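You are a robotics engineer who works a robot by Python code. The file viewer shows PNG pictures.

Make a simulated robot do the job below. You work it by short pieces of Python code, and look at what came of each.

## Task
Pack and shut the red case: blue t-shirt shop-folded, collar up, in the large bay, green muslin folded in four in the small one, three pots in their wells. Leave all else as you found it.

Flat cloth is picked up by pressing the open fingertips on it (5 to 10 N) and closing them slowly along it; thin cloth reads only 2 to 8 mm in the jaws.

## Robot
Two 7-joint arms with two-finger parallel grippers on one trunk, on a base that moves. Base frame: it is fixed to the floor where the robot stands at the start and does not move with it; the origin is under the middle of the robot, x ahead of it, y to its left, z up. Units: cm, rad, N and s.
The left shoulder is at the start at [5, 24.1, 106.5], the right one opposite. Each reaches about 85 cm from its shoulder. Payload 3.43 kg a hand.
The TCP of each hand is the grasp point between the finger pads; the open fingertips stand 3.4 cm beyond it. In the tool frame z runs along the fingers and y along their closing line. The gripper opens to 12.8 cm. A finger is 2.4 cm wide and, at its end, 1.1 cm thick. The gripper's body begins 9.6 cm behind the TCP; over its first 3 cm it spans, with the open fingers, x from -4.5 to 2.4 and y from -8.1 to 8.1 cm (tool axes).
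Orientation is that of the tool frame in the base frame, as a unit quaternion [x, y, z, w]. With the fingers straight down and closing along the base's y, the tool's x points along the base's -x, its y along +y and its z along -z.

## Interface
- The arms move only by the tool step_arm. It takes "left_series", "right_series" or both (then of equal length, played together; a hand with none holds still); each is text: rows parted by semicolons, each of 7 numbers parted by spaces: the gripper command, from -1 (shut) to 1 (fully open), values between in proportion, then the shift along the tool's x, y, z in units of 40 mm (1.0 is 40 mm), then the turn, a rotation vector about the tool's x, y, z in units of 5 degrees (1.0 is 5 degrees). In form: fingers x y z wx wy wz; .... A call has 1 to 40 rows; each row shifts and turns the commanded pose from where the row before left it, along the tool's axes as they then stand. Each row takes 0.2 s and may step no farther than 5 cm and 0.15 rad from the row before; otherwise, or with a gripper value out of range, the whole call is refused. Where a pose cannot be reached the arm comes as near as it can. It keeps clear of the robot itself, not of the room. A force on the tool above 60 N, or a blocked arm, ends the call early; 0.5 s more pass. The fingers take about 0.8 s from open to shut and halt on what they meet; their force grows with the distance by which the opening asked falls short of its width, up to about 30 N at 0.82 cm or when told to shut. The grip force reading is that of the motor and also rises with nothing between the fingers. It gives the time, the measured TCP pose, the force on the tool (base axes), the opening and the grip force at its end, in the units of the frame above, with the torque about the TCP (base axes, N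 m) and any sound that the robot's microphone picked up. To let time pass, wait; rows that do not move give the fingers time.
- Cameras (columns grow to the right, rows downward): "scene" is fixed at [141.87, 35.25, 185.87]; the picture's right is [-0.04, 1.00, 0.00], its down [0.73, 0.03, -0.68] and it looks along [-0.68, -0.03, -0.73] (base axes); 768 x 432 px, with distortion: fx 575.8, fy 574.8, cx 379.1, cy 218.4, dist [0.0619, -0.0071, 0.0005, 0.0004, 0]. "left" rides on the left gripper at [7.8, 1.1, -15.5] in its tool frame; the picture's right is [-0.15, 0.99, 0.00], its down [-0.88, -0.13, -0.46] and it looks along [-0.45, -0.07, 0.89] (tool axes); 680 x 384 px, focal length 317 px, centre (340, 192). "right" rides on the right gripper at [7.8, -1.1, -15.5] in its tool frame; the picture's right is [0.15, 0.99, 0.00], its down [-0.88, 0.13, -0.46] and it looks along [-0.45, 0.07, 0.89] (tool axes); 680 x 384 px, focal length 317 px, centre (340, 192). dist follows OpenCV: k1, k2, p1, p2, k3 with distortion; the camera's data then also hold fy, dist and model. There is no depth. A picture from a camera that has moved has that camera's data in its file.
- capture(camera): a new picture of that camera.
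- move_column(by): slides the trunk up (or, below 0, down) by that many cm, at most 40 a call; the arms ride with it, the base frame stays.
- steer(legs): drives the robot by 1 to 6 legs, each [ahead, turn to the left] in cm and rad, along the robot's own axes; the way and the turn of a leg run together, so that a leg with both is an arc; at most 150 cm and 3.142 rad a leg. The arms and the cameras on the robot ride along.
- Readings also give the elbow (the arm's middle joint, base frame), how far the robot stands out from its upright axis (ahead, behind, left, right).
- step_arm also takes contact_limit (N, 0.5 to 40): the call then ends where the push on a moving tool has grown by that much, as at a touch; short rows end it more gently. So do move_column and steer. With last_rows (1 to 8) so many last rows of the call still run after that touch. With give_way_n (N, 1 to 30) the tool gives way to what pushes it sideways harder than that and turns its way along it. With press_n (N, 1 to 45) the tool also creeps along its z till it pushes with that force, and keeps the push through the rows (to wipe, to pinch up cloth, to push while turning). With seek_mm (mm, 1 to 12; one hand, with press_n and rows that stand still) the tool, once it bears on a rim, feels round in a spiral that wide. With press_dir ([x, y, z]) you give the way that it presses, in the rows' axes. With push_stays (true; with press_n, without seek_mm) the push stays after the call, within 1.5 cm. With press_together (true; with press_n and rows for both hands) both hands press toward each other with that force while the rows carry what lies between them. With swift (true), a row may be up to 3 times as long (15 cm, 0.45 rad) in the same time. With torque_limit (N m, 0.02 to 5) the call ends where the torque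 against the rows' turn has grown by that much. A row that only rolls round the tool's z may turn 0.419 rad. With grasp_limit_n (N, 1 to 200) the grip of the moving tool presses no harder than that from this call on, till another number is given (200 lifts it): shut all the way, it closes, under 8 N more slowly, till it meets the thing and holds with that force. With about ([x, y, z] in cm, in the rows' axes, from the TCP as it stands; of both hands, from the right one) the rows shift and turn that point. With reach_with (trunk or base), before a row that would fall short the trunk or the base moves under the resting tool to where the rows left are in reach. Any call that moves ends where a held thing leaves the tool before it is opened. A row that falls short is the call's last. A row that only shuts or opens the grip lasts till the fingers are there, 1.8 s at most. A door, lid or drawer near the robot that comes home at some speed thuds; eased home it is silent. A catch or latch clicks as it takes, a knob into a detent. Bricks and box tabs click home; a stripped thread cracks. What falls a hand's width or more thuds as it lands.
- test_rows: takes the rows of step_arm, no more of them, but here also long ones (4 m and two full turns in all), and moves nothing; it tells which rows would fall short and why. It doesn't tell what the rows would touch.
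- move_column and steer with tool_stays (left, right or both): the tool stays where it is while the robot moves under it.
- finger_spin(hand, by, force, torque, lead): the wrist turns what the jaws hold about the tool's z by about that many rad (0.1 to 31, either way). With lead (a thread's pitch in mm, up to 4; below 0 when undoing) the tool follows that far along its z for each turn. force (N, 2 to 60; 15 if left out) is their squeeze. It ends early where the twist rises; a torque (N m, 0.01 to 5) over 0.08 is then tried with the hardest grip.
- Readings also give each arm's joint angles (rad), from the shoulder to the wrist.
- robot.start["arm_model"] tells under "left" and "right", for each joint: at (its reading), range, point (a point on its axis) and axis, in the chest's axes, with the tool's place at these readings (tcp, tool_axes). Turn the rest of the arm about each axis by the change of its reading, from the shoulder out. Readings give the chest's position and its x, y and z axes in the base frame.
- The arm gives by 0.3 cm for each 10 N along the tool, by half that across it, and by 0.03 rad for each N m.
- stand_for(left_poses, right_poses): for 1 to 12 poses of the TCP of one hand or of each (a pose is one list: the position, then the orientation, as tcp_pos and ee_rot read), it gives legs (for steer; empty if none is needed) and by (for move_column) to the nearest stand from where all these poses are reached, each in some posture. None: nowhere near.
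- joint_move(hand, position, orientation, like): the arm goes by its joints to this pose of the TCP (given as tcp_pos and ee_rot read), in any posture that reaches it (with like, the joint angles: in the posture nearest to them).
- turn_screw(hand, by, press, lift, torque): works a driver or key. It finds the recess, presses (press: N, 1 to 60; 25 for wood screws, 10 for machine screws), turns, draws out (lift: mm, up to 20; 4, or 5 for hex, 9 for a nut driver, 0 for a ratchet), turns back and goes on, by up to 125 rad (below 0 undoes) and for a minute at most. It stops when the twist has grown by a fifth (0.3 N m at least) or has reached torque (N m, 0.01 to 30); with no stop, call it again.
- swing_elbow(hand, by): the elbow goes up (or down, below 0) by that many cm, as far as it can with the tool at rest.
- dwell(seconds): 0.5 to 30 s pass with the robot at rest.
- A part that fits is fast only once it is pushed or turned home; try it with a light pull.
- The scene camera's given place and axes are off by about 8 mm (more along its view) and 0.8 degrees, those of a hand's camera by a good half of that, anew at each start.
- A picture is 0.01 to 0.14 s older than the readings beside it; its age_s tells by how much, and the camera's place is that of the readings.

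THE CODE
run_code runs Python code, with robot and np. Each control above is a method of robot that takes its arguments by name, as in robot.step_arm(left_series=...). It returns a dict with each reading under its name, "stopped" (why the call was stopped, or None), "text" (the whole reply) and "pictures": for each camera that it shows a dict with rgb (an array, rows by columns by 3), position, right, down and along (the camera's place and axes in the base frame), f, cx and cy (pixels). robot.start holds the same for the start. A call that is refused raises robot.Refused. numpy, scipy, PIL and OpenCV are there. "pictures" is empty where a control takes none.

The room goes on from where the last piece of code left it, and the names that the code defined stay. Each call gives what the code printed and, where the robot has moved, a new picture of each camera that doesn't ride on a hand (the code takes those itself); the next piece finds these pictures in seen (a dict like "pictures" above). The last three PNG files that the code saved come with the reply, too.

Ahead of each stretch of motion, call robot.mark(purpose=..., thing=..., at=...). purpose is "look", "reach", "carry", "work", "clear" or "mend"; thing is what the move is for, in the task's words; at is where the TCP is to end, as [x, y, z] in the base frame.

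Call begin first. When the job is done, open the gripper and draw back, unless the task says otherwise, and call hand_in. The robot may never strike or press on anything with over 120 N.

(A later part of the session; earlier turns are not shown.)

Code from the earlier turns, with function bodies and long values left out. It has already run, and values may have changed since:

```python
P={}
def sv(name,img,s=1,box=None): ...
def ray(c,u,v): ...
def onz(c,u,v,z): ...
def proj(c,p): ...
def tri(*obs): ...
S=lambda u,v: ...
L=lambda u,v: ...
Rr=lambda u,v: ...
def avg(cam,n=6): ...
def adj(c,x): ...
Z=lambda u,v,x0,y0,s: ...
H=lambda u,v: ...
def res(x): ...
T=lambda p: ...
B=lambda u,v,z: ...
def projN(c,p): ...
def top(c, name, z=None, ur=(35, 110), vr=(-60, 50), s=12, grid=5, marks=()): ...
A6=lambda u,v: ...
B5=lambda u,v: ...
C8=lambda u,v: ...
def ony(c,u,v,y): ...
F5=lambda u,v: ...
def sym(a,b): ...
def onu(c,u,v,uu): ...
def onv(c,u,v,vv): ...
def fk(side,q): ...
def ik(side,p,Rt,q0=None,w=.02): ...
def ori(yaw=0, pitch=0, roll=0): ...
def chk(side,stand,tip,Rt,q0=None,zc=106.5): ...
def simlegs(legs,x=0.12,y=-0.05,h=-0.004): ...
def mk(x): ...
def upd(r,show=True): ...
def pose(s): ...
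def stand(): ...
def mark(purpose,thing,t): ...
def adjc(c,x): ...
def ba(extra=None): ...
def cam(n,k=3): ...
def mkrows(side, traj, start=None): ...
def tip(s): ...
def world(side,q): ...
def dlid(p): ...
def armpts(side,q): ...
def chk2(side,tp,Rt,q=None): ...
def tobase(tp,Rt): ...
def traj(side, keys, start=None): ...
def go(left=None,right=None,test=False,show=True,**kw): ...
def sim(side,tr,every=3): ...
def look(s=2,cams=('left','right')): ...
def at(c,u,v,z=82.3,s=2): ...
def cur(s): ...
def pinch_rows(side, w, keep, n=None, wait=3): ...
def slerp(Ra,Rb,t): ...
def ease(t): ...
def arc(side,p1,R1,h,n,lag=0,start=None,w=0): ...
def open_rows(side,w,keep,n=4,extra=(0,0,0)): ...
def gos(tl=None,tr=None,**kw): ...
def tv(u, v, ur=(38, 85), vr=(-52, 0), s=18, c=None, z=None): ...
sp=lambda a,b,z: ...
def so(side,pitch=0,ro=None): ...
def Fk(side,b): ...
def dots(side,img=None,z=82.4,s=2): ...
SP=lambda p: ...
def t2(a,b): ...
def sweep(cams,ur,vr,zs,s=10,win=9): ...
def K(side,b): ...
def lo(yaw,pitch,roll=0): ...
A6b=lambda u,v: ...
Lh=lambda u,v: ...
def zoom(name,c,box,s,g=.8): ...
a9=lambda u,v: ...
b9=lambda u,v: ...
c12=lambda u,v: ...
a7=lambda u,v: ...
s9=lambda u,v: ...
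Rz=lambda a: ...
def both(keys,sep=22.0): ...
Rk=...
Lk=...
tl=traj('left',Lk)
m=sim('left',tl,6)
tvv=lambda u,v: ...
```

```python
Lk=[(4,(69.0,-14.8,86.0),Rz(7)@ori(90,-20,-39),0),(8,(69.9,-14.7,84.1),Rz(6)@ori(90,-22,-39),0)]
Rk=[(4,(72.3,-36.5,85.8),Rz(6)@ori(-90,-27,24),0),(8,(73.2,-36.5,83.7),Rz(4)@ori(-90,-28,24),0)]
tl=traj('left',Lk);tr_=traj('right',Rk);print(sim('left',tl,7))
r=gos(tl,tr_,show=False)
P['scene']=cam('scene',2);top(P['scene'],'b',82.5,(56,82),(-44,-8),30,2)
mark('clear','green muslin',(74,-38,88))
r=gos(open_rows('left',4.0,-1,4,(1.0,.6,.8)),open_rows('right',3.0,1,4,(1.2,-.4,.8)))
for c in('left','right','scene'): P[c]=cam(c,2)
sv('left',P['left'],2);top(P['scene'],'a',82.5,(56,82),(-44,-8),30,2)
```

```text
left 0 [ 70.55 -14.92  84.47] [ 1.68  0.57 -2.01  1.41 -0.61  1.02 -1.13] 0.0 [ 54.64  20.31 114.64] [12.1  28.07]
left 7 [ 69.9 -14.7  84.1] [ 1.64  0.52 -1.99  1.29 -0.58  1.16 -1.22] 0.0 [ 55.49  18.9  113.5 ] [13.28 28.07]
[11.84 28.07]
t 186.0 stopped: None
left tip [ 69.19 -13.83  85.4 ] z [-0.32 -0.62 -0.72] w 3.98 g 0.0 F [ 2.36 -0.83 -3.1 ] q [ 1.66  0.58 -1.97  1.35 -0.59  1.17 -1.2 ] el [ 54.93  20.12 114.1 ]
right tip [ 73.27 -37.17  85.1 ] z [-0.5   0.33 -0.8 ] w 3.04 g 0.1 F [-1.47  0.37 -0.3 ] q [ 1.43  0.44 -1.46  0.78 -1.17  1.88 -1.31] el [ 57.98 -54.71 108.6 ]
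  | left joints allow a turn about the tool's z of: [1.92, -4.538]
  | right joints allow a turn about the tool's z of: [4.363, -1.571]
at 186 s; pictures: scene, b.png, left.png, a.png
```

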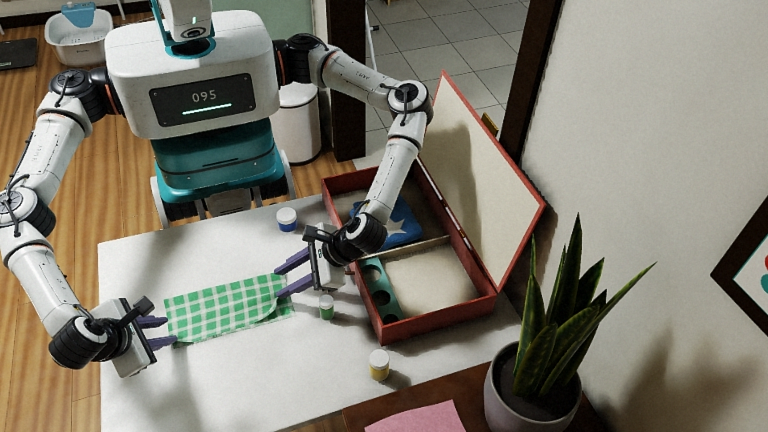

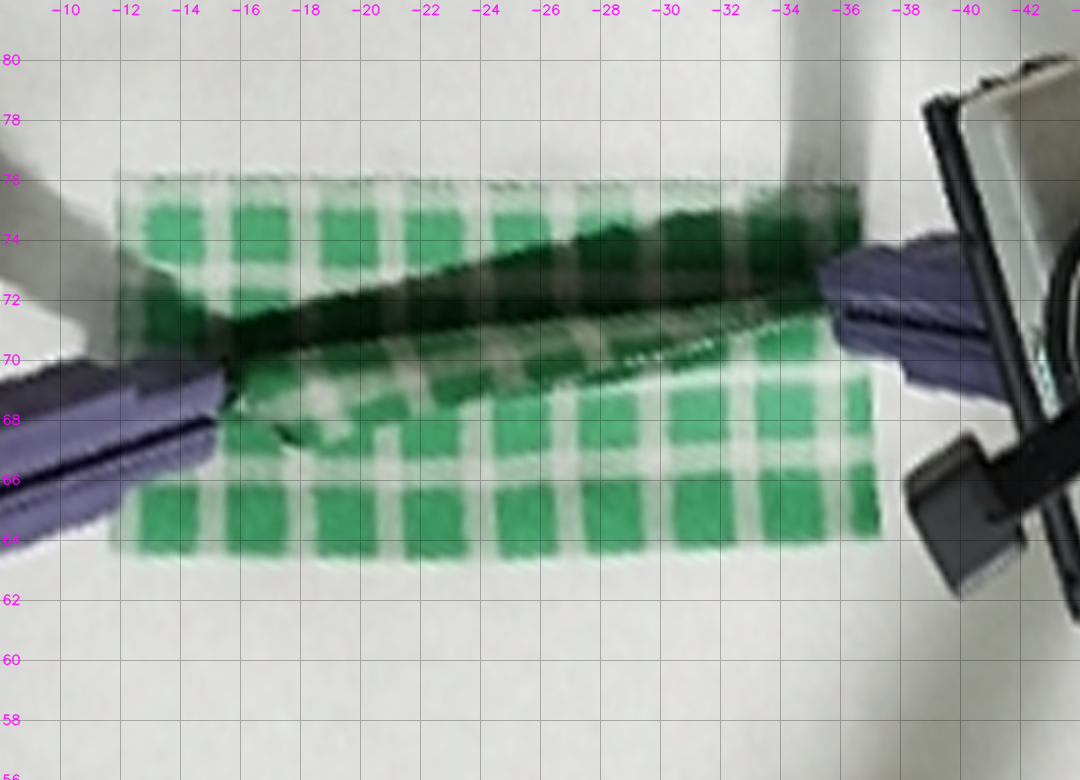

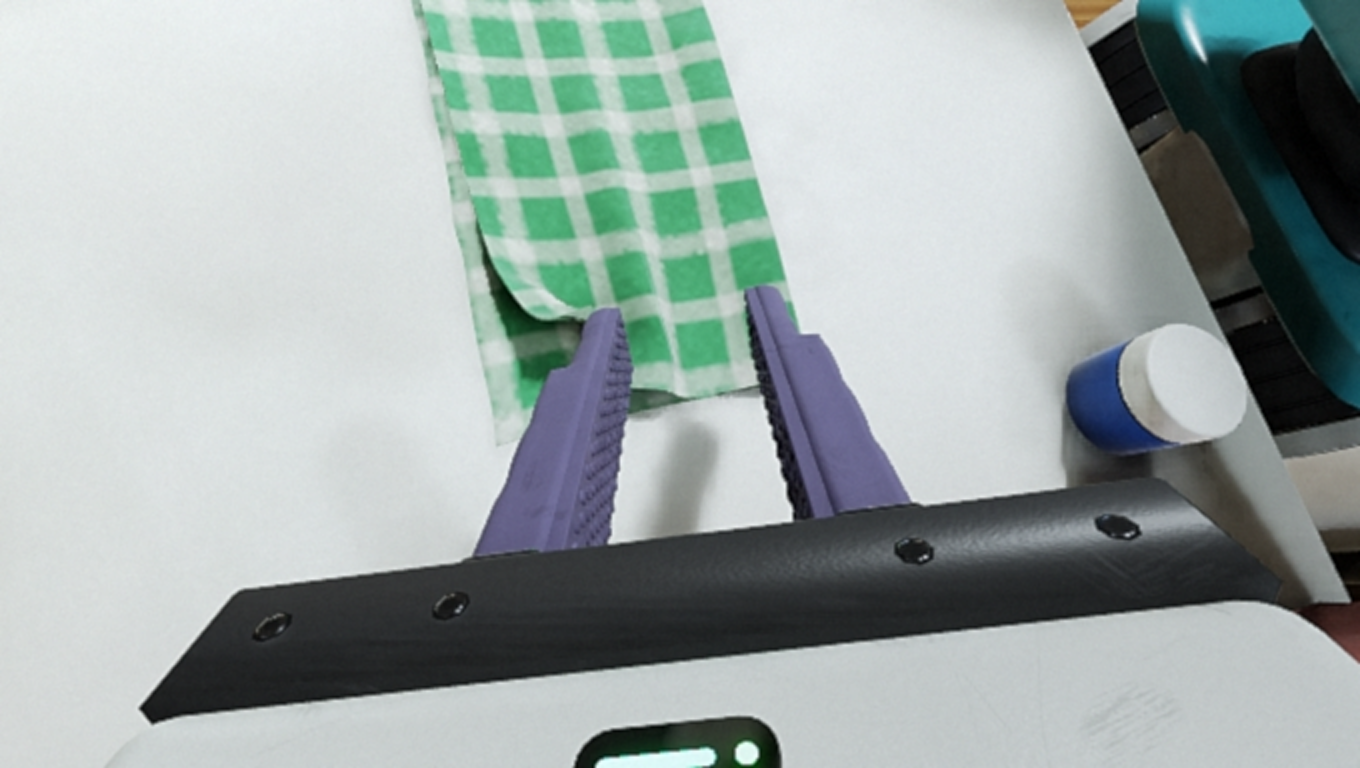

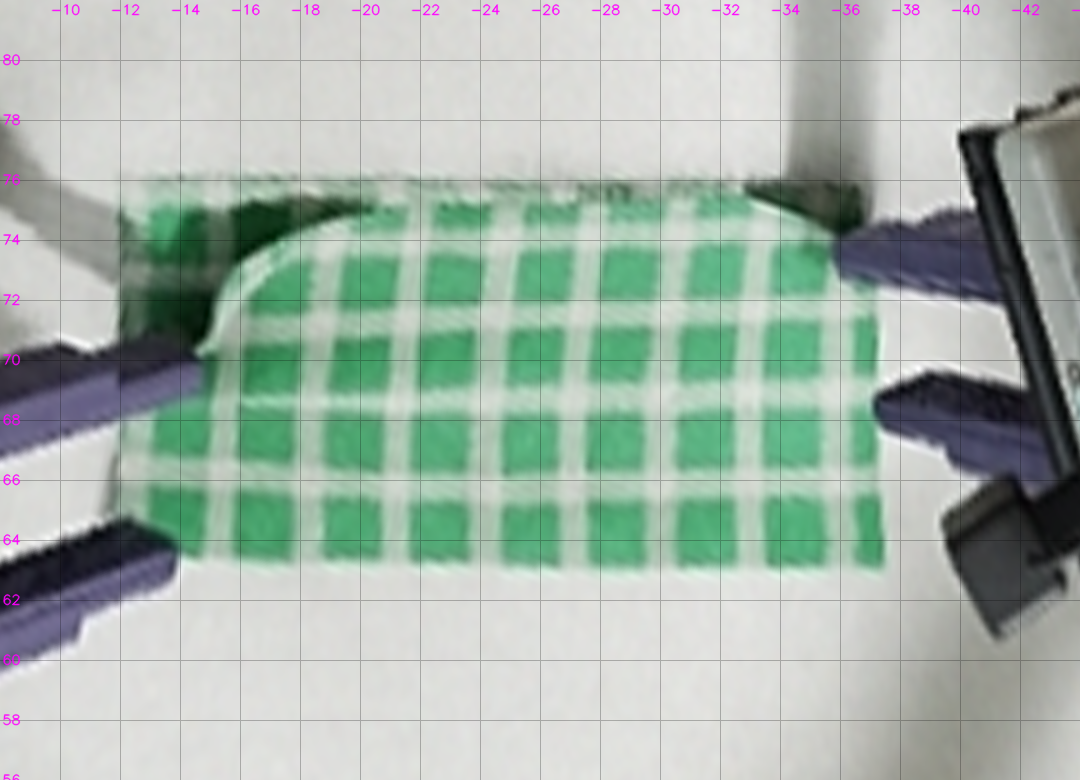

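```python
Lk=[(4,(72.5,-12.6,87.2),Rz(6)@ori(90,-20,-37),4.0),(9,(73,-15,91),ori(68,-10,-22),4.2),(19,(69.6,-24.5,88),ori(0,0,0),4.4)]
Rk=[(4,(75.5,-39,87),Rz(4)@ori(-90,-24,24),3.0),(11,(72,-46,93),ori(-88,-5,32),3.0),(19,(68,-50,96),ori(-88,0,50),3.0)]
tl=traj('left',Lk);print(sim('left',tl,6))
mark('reach','green muslin',(69.6,-24.5,91.4))
r=gos(tl,traj('right',Rk))
for c in('left','right','scene'): P[c]=cam(c,2)
dots('left');sv('right',P['right'],2);top(P['scene'],'a',82.5,(56,82),(-44,-8),30,2)
```

```text
left 0 [ 69.67 -13.64  85.58] [ 1.66  0.56 -1.97  1.32 -0.59  1.19 -1.2 ] 0.0 [ 54.9   19.91 114.13] [12.4  27.29]
left 6 [ 72.91 -13.71  89.93] [ 1.82  0.46 -1.98  1.29 -0.71  1.24 -1.21] 0.0 [ 55.65  17.17 118.72] [16.11 32.69]
left 12 [ 71.8  -19.23  89.94] [ 1.91  0.19 -1.96  1.31 -0.96  1.29 -1.59] 0.0 [ 57.27   9.01 121.84] [24.83 40.16]
left 18 [ 69.6 -24.5  88. ] [ 1.91 -0.04 -1.95  1.31 -1.13  1.3  -1.94] 0.0 [ 57.44   2.07 122.1 ] [29.22 45.41]
[12.4  27.03]
Traceback (most recent call last):
  File "code70", line 6, in <module>
    r=gos(tl,traj('right',Rk))
  File "code23", line 9, in gos
    return go(tl,tr,**kw)
  File "code15", line 19, in go
    r=upd(robot.step_arm(**a,**kw),show)
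          ~~~~~~~~~~~~~~^^^^^^^^^^
Refused: row 12 steps farther than a row can; nothing moved
at 186 s; pictures: scene
```

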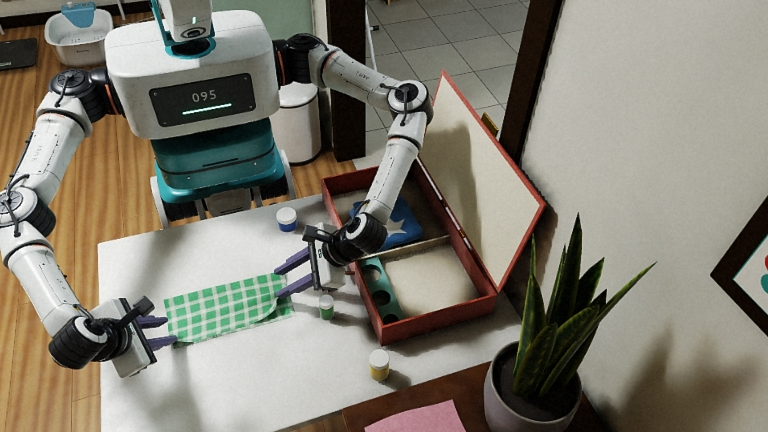

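```python
Lk=[(4,(72.5,-12.6,87.2),Rz(6)@ori(90,-20,-37),4.0),(10,(73,-15,91),ori(68,-10,-22),4.2),(24,(69.6,-24.5,88),ori(0,0,0),4.4)]
Rk=[(4,(75.5,-39,87),Rz(4)@ori(-90,-24,24),3.0),(12,(72,-45,92),ori(-88,-5,36),3.0),(24,(69,-47,93),ori(-88,0,62),3.0)]
r=gos(traj('left',Lk),traj('right',Rk))
for c in('left','right','scene'): P[c]=cam(c,2)
dots('left');sv('right',P['right'],2);top(P['scene'],'a',82.5,(56,82),(-44,-8),30,2)
```

```text
t 191.3 stopped: None
left tip [ 69.66 -24.56  88.04] z [ 0. -0. -1.] w 4.29 g 0.0 F [ 2.04  0.26 -0.5 ] q [ 1.91 -0.03 -1.95  1.33 -1.13  1.3  -1.93] el [ 57.67   2.13 122.2 ]
right tip [ 69.05 -47.08  92.96] z [-0.    0.88 -0.47] w 3.04 g 0.2 F [-0.27 -2.58  0.4 ] q [ 1.15  1.29 -1.24  1.43 -0.59  1.41 -1.62] el [ 39.29 -73.   108.8 ]
  | left joints allow a turn about the tool's z of: [1.047, -3.142]
  | right joints allow a turn about the tool's z of: [4.712, -1.396]
at 191 s; pictures: scene, left.png, right.png, a.png
```

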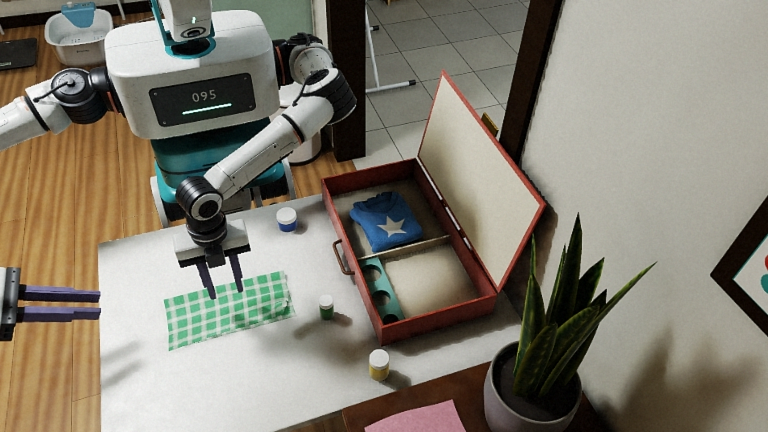

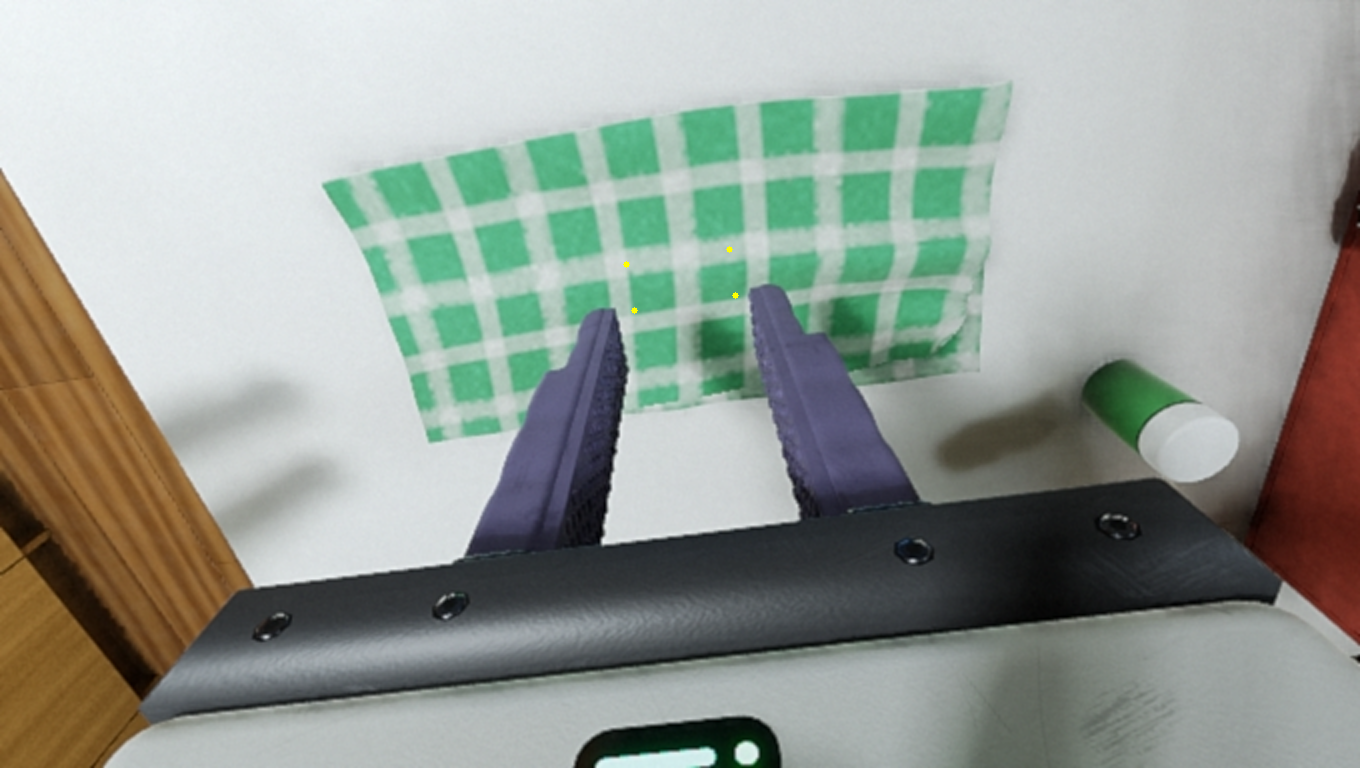

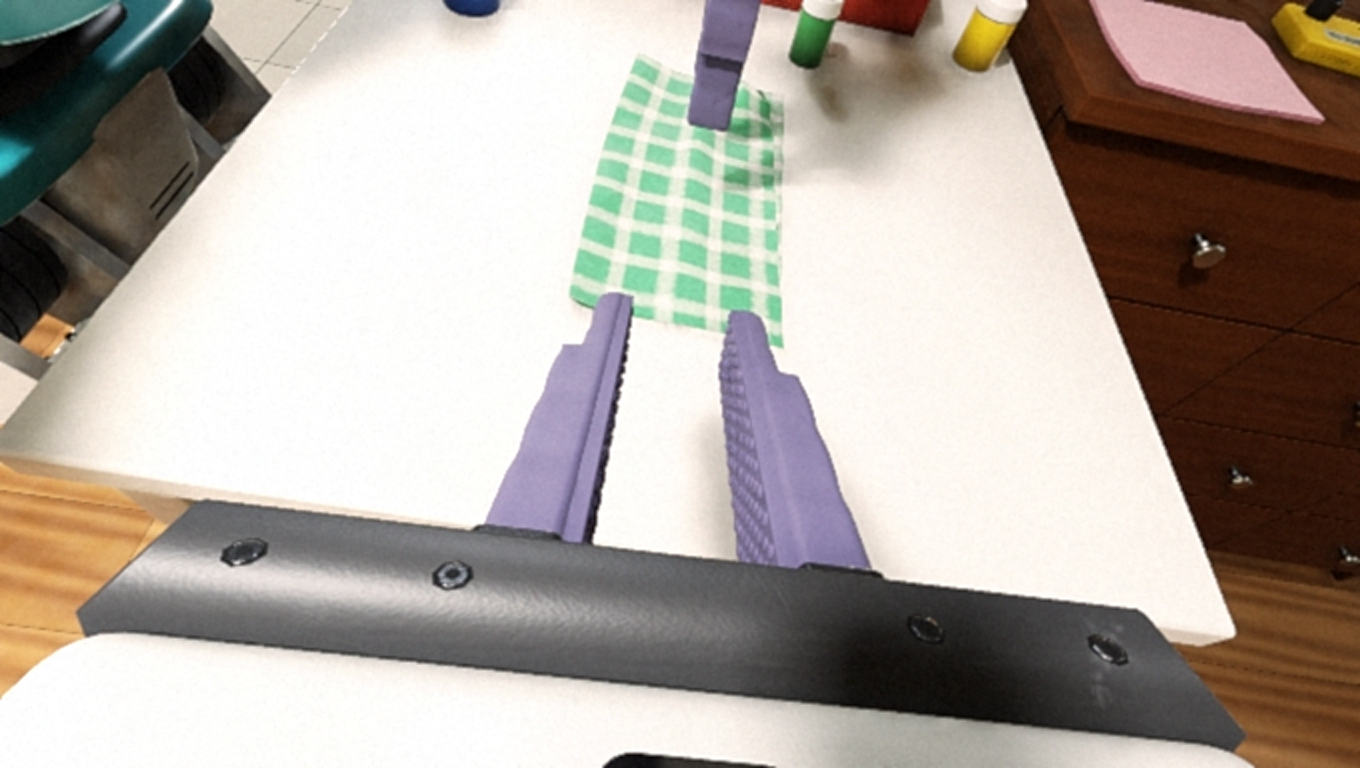

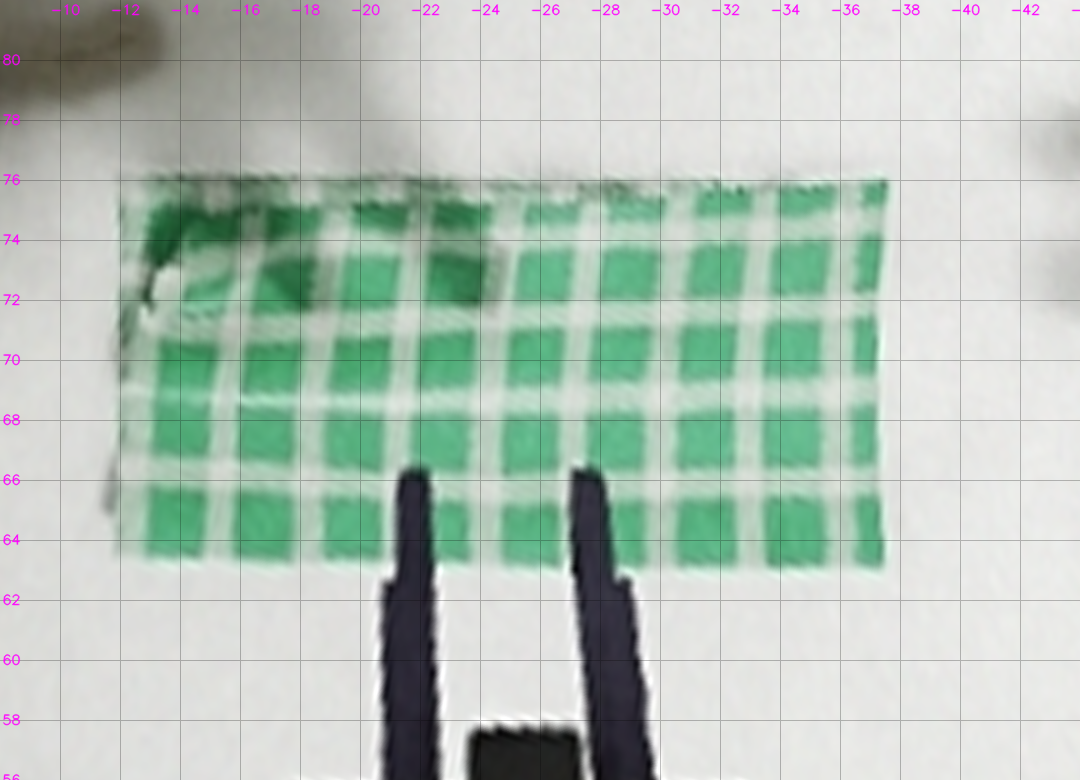

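```python
print(at('left',322,184,83),at('left',1012,82,83),at('left',428,442,82.3),at('left',979,371,82.2))
r=gos(traj('left',[(6,(69.7,-24.6,82.7),ori(0,0,0),4.8)]),None,show=False)
mark('work','green muslin',(69.7,-24.6,85.6))
r=go(pinch_rows('left',4.8,0,11,2),None,press_n=7)
for c in('left','right','scene'): P[c]=cam(c,2)
sv('left',P['left'],2);zoom('b',P['right'],(260,10,440,190),5,1);zoom('a',P['scene'],(150,250,310,370),7,.8)
```

```text
[ 63.7  -37.39  83.  ] [ 64.06 -11.85  83.  ] [ 75.73 -37.59  82.3 ] [ 75.94 -11.96  82.2 ]
t 198.3 stopped: None
left tip [ 69.72 -24.61  82.15] z [ 0. -0. -1.] w 1.07 g 18.4 F [ 1.1  -0.76  6.9 ] q [ 1.82 -0.05 -2.02  1.32 -1.19  1.2  -1.91] el [ 58.4    1.51 119.3 ]
right tip [ 69.02 -47.06  93.  ] z [-0.    0.88 -0.47] w 3.04 g 0.0 F [ 0.21 -1.91  1.1 ] q [ 1.15  1.29 -1.24  1.43 -0.59  1.41 -1.62] el [ 39.29 -73.   108.8 ]
  | left joints allow a turn about the tool's z of: [1.047, -3.316]
at 198 s; pictures: scene, left.png, b.png, a.png
```

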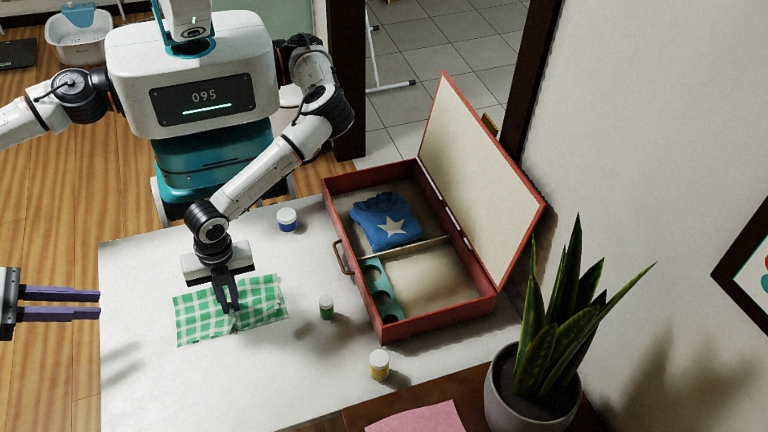

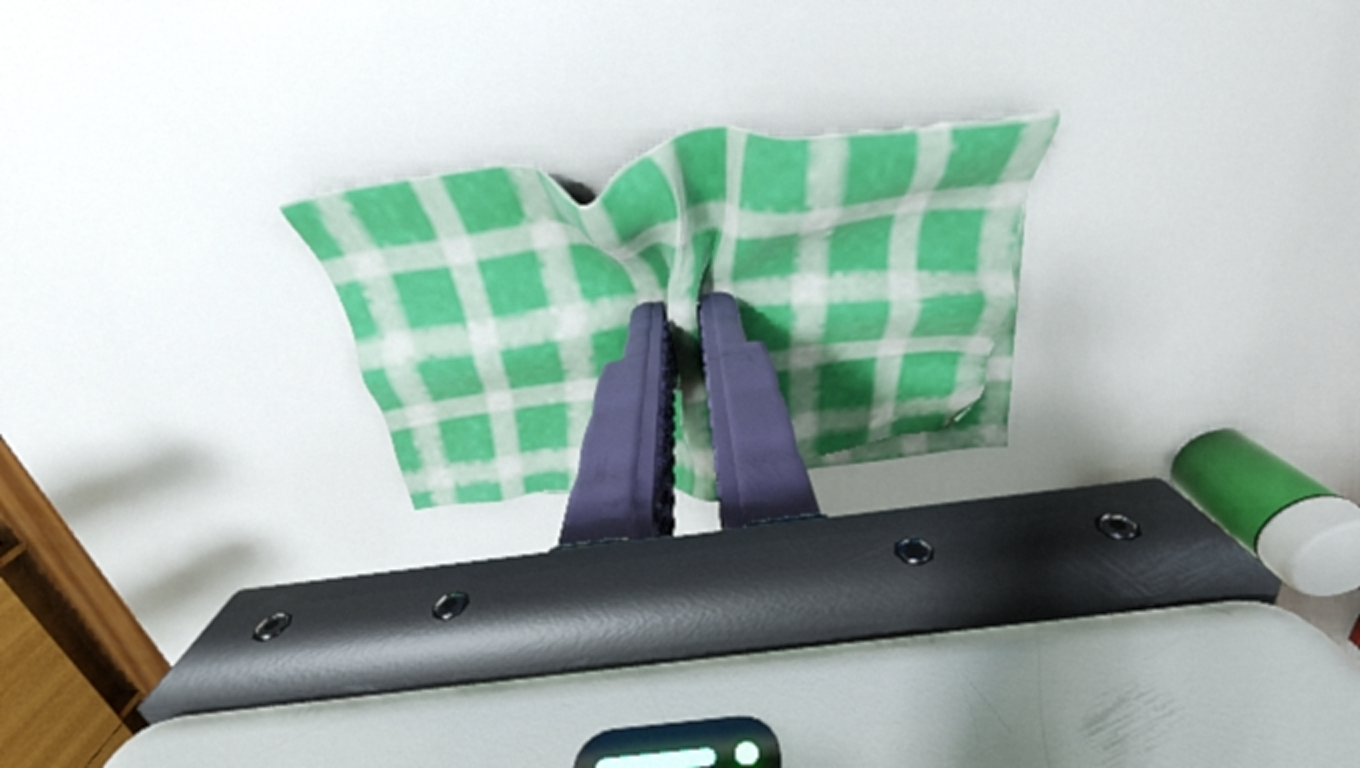

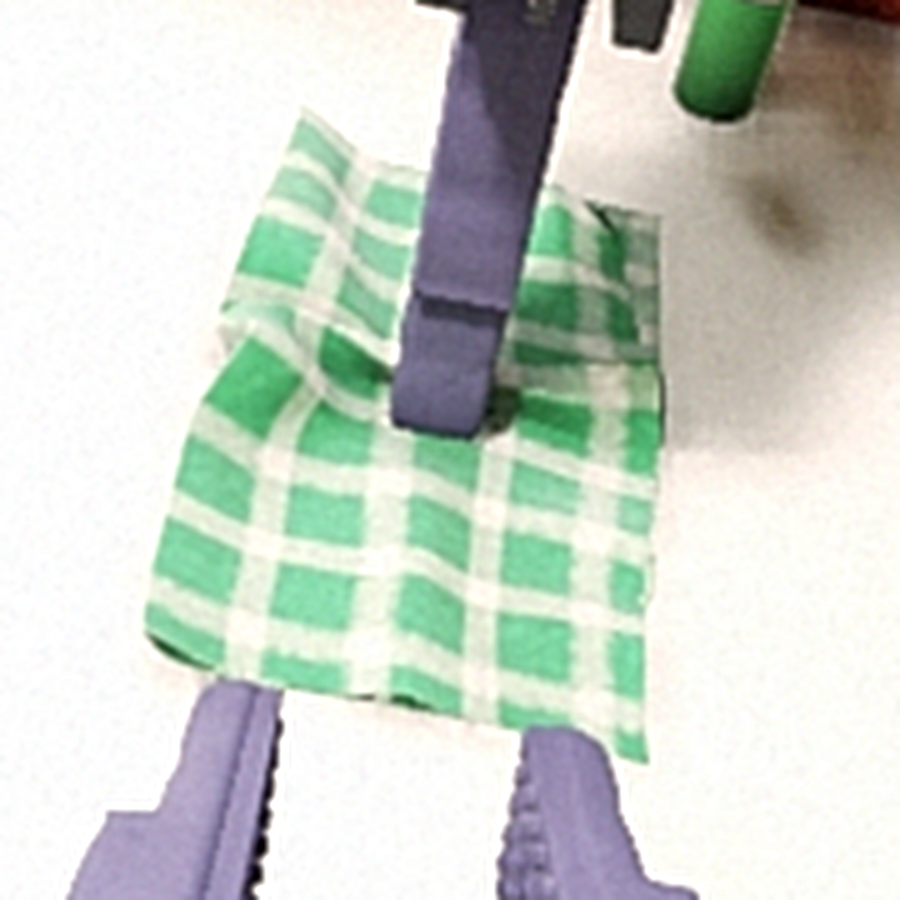

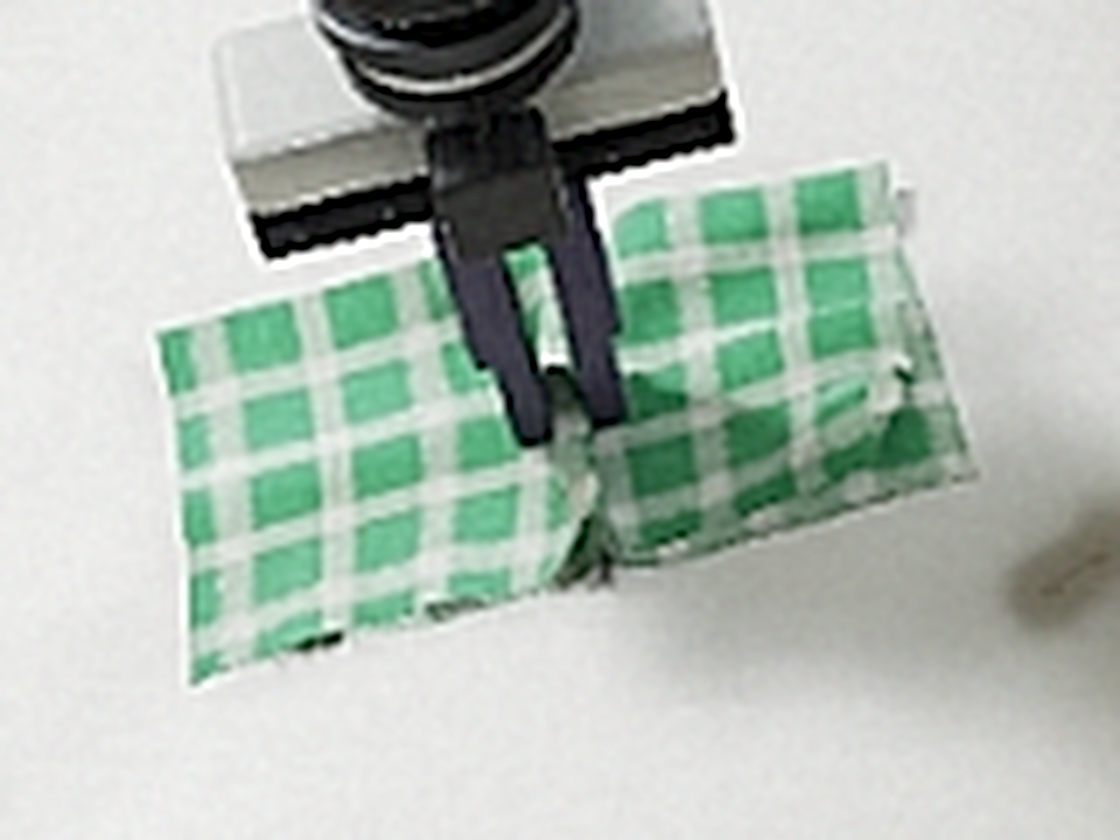

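```python
mark('carry','green muslin',(78,11,87.5))
r=gos(traj('left',[(12,(70,-24,94),ori(0,0,0),0),(17,(70.5,-21,99),ori(0,0,0),0)]),None)
robot.dwell(seconds=0.6)
for c in('left','right','scene'): P[c]=cam(c,1)
zoom('left',P['left'],(240,60,440,280),5,1);zoom('b',P['right'],(260,0,440,150),6,1);zoom('a',P['scene'],(160,190,300,330),7,.8)
```

```text
t 202.1 stopped: None
left tip [ 70.51 -21.04  98.68] z [-0.    0.01 -1.  ] w 1.04 g 17.6 F [ 0.24  0.33 -2.9 ] q [ 2.07  0.07 -1.85  1.28 -1.02  1.51 -2.03] el [ 55.77   4.93 126.8 ]
right tip [ 69.07 -47.05  92.98] z [-0.    0.88 -0.47] w 3.04 g 0.1 F [-0.33 -1.91  1.9 ] q [ 1.15  1.29 -1.24  1.43 -0.59  1.41 -1.62] el [ 39.29 -73.   108.8 ]
  | left joints allow a turn about the tool's z of: [1.047, -5.411]
at 203 s; pictures: scene, left.png, b.png, a.png
```

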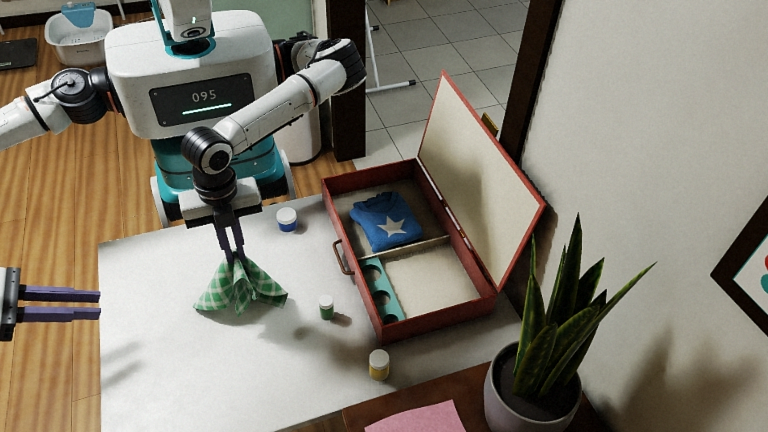

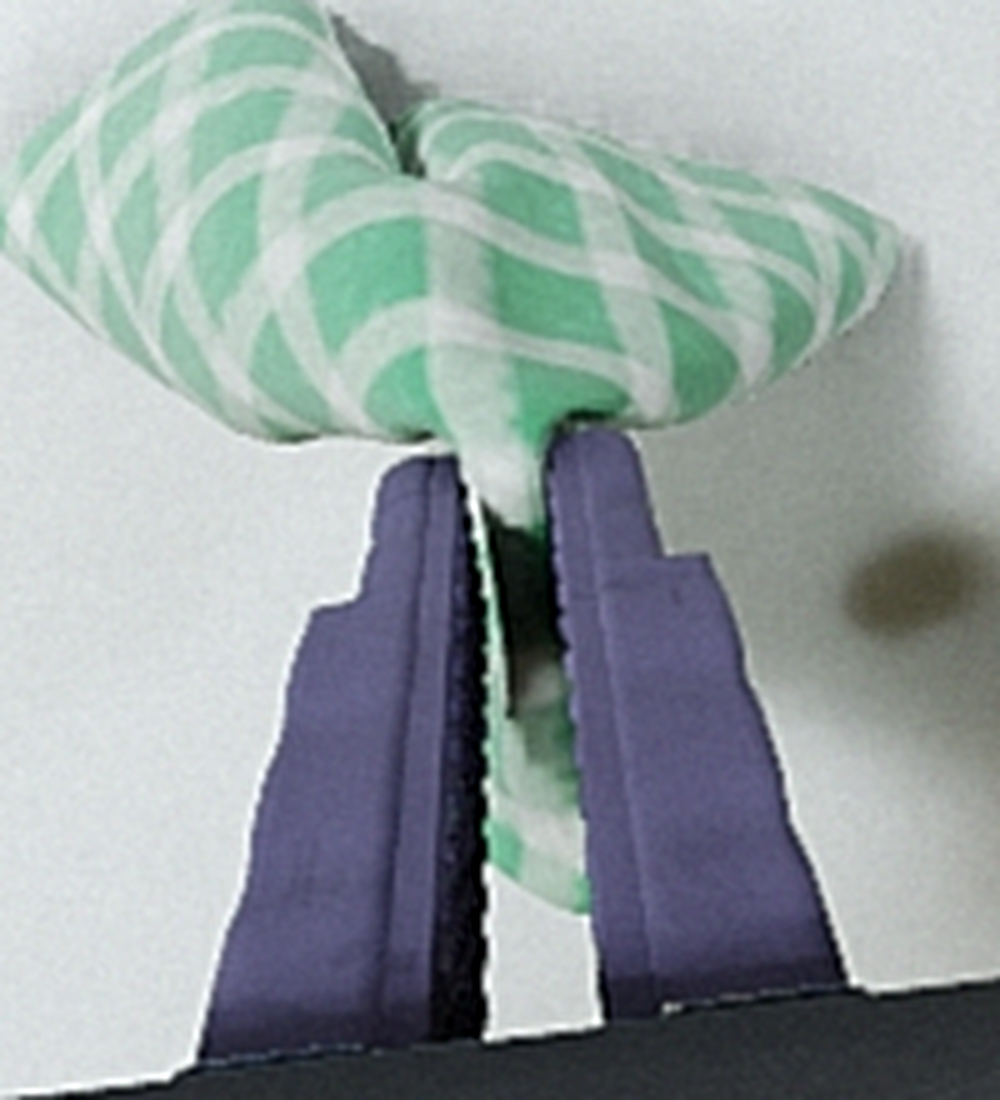

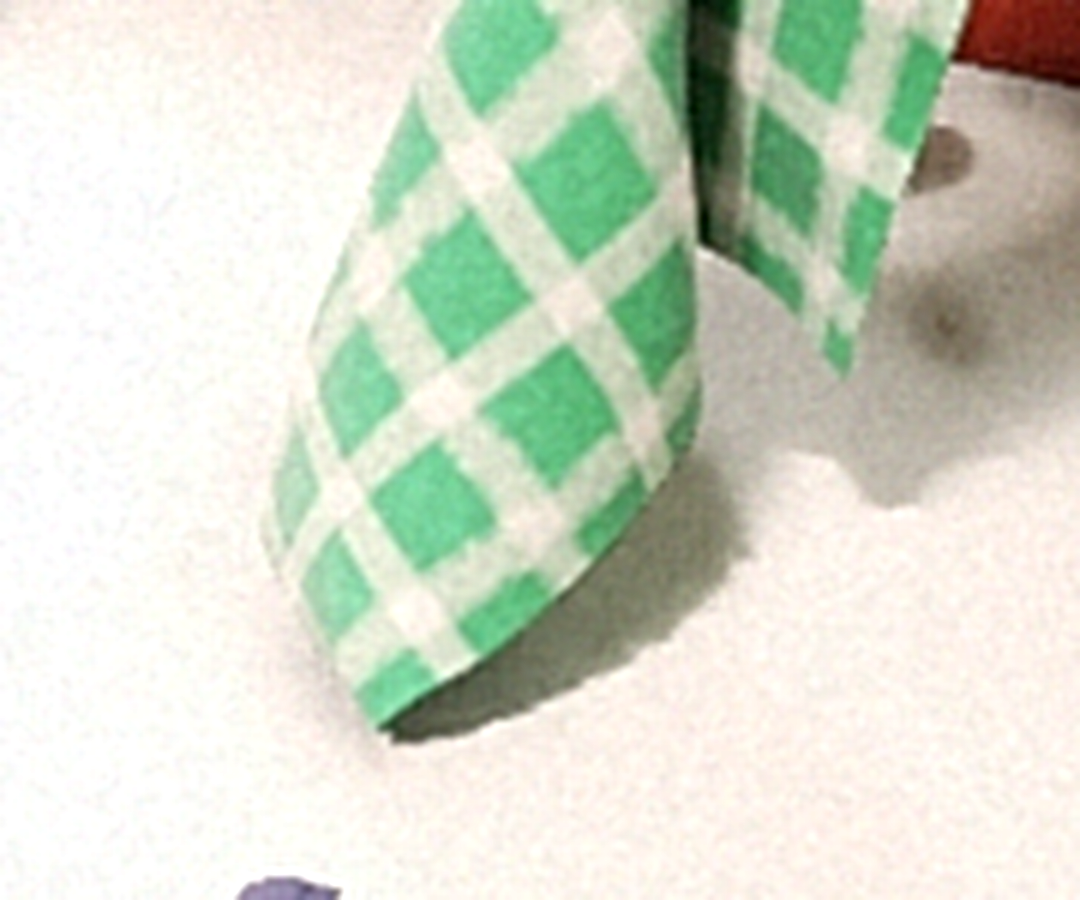

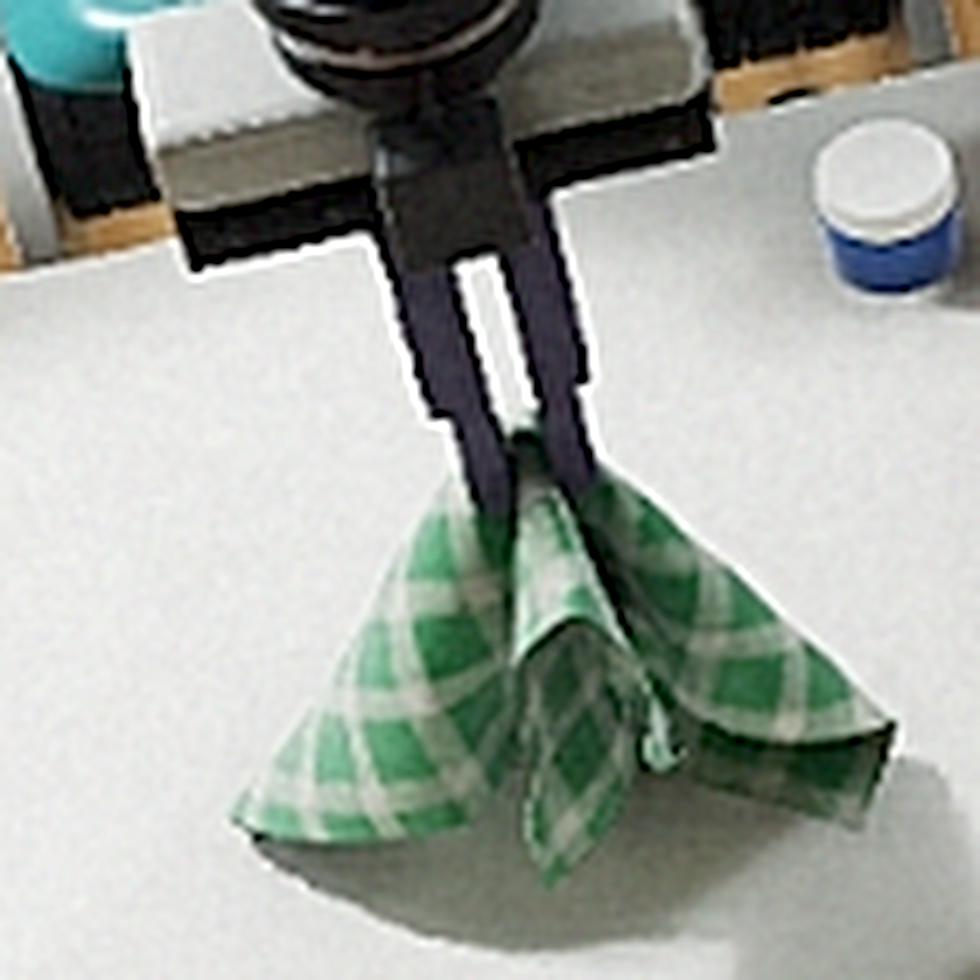

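```python
for c in('left','right','scene'): P[c]=cam(c,5)
r6=lambda u,v:(P['right'],*Z(u,v,260,0,6));s7=lambda u,v:(P['scene'],*Z(u,v,160,190,7))
for n,a,b in [('lobeR',(380,730),(232,822)),('K2',(848,378),(550,890))]:
    p,e=tri(r6(*a),s7(*b));print(n,T(p),e)
print(T(tri((P['left'],*Z(895,232,240,60,5)),s7(895,722))[0]),tri((P['left'],*Z(895,232,240,60,5)),s7(895,722))[1],tri((P['left'],*Z(895,232,240,60,5)),s7(865,830)))
sv('left',P['left'],2);sv('right',P['right'],2);zoom('a',P['scene'],(185,245,295,325),11,.7)
```

```text
lobeR [ 67.38 -31.89  82.77] [0.09, 0.09]
K2 [ 75.84 -23.25  86.99] [0.14, 0.14]
[ 70.87 -12.4   83.86] [0.01, 0.01] (array([71.46, 14.63, 80.56]), [1.14, 1.14])
at 203 s; pictures: left.png, right.png, a.png
```

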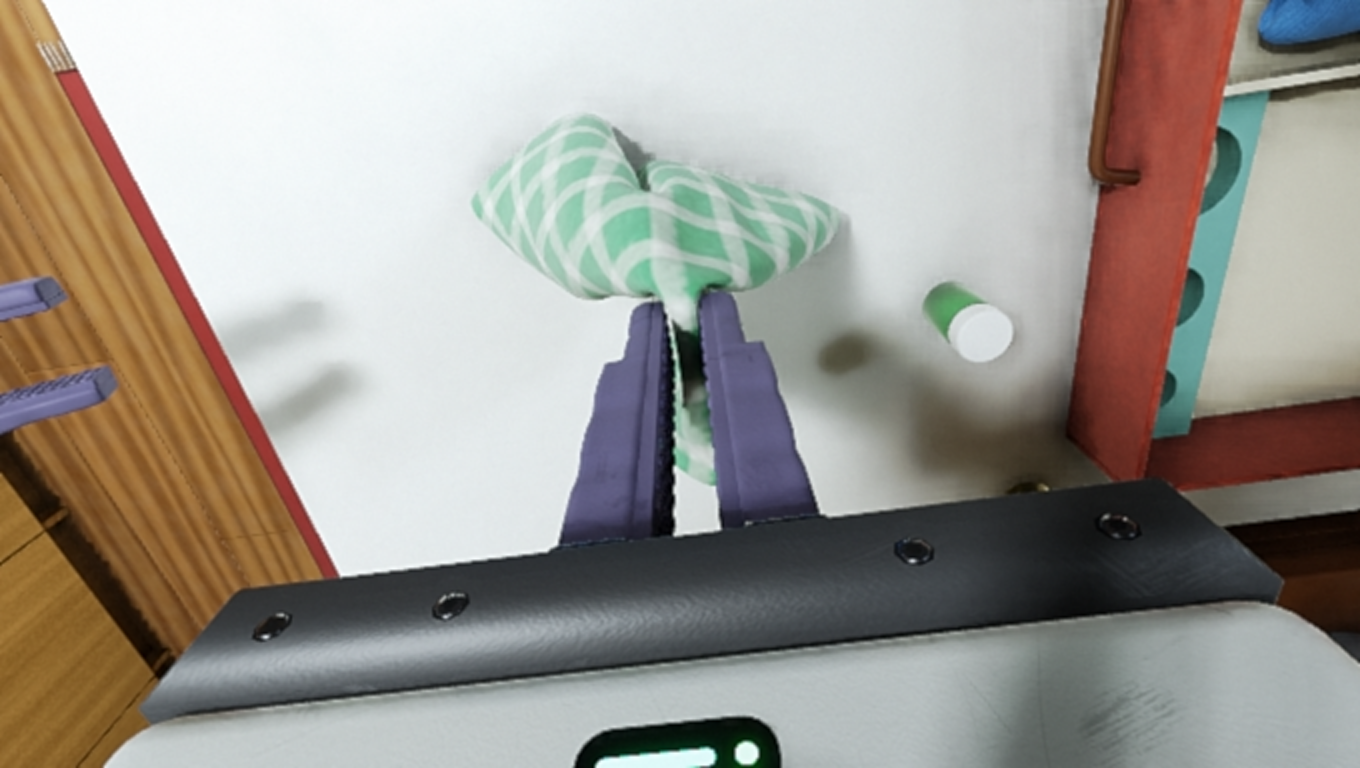

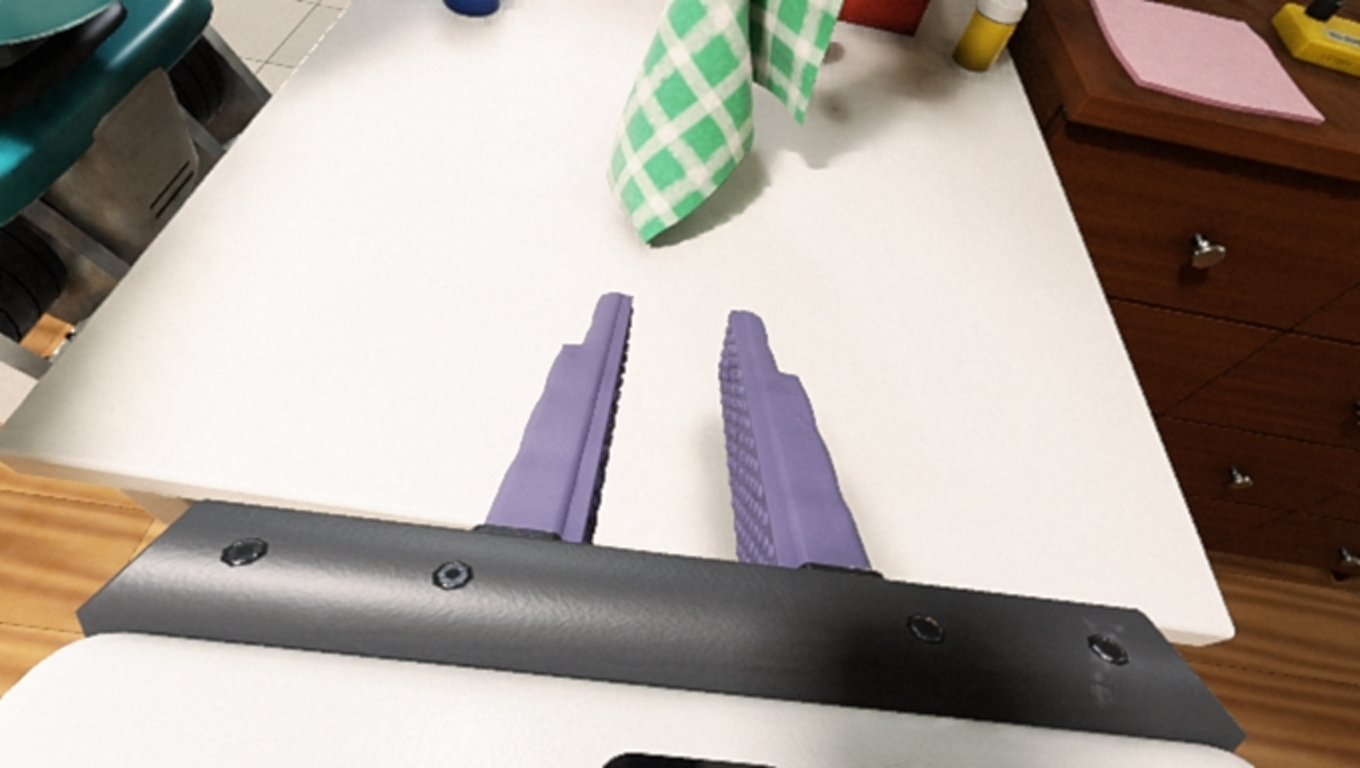

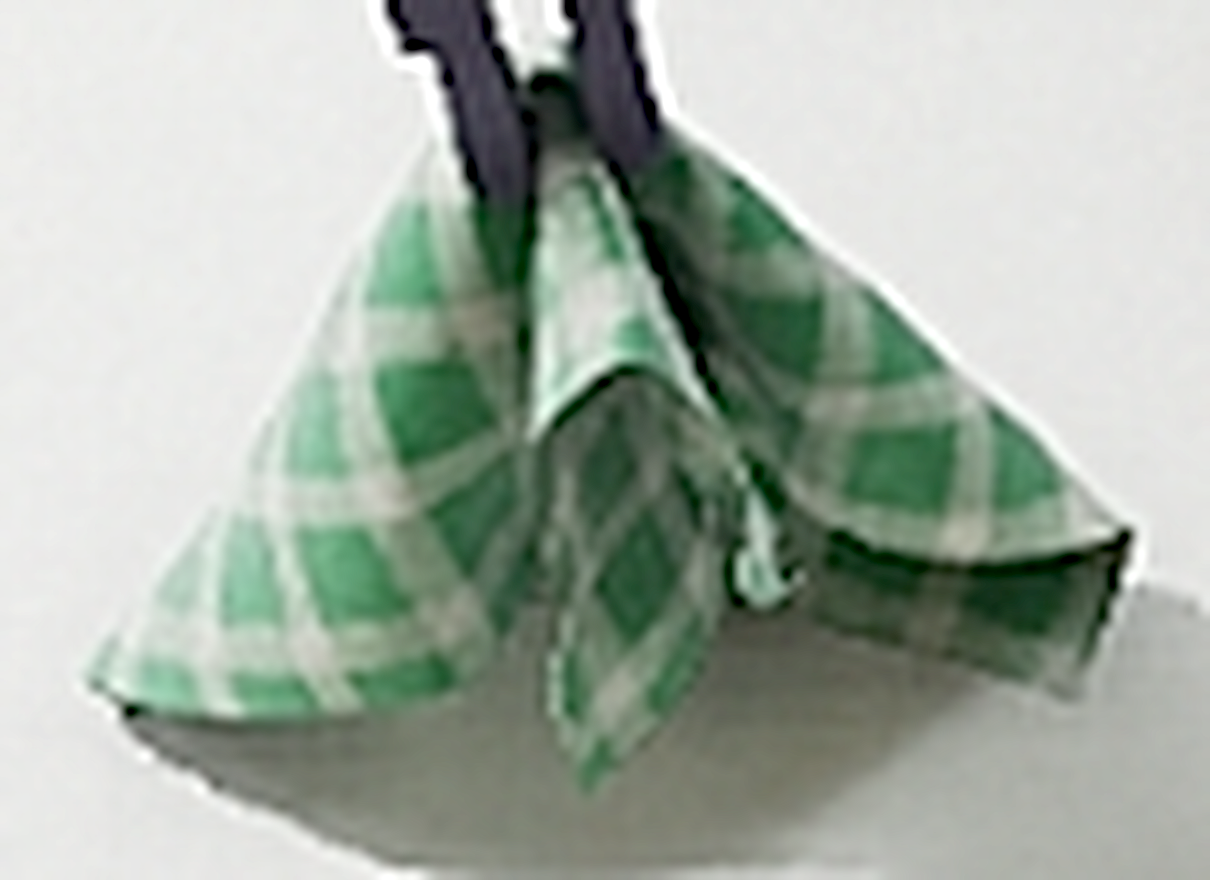

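```python
mark('mend','green muslin',(66,-33,100))
pL,RL=cur('left');pL1=np.array([62,-21,111.0]);K2n=pL1+Rz(-38)@(np.array([75.84,-23.25,87.0])-pL);print(K2n)
RG=Rz(22)@ori(-90,0,86)
Lk=[(6,(69,-21,105),ori(-8),0),(16,pL1,ori(-38),0)];Rk=[(16,K2n-9*RG[:,2]+[0,0,1.5],RG,3.4)]
tl=traj('left',Lk);m=sim('left',tl,15);assert m[0]>11
r=gos(tl,traj('right',Rk))
robot.dwell(seconds=1.0)
for c in('left','right','scene'): P[c]=cam(c,3)
sv('left',P['left'],2);sv('right',P['right'],2);zoom('b',P['scene'],(150,140,290,280),8,.7)
```

```text
[ 64.83 -26.02  99.32]
left 0 [ 70.45 -21.03  99.04] [ 2.07  0.06 -1.85  1.27 -1.02  1.52 -2.05] 0.0 [ 55.55   4.83 126.86] [28.51 43.05]
left 15 [ 62. -21. 111.] [ 2.24  0.12 -1.59  1.38 -0.93  1.74 -2.51] 0.0 [ 52.36   6.76 131.63] [28.36 46.64]
t 207.1 stopped: None
left tip [ 61.94 -20.96 110.93] z [ 0.01 -0.   -1.  ] w 0.94 g 30.1 F [ 1.3  -1.06 -0.9 ] q [ 2.24  0.14 -1.58  1.41 -0.93  1.74 -2.5 ] el [ 52.63   7.04 131.6 ]
right tip [ 68.19 -34.38 101.56] z [-0.37  0.93 -0.07] w 3.33 g 0.0 F [ 1.36 -3.34  1.  ] q [ 1.17  0.89 -1.19  1.21 -0.33  1.65 -1.61] el [ 49.14 -66.37 104.9 ]
  | left joints allow a turn about the tool's z of: [0.524, -6.109]
  | right joints allow a turn about the tool's z of: [5.061, -1.571]
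at 208 s; pictures: scene, left.png, right.png, b.png
```

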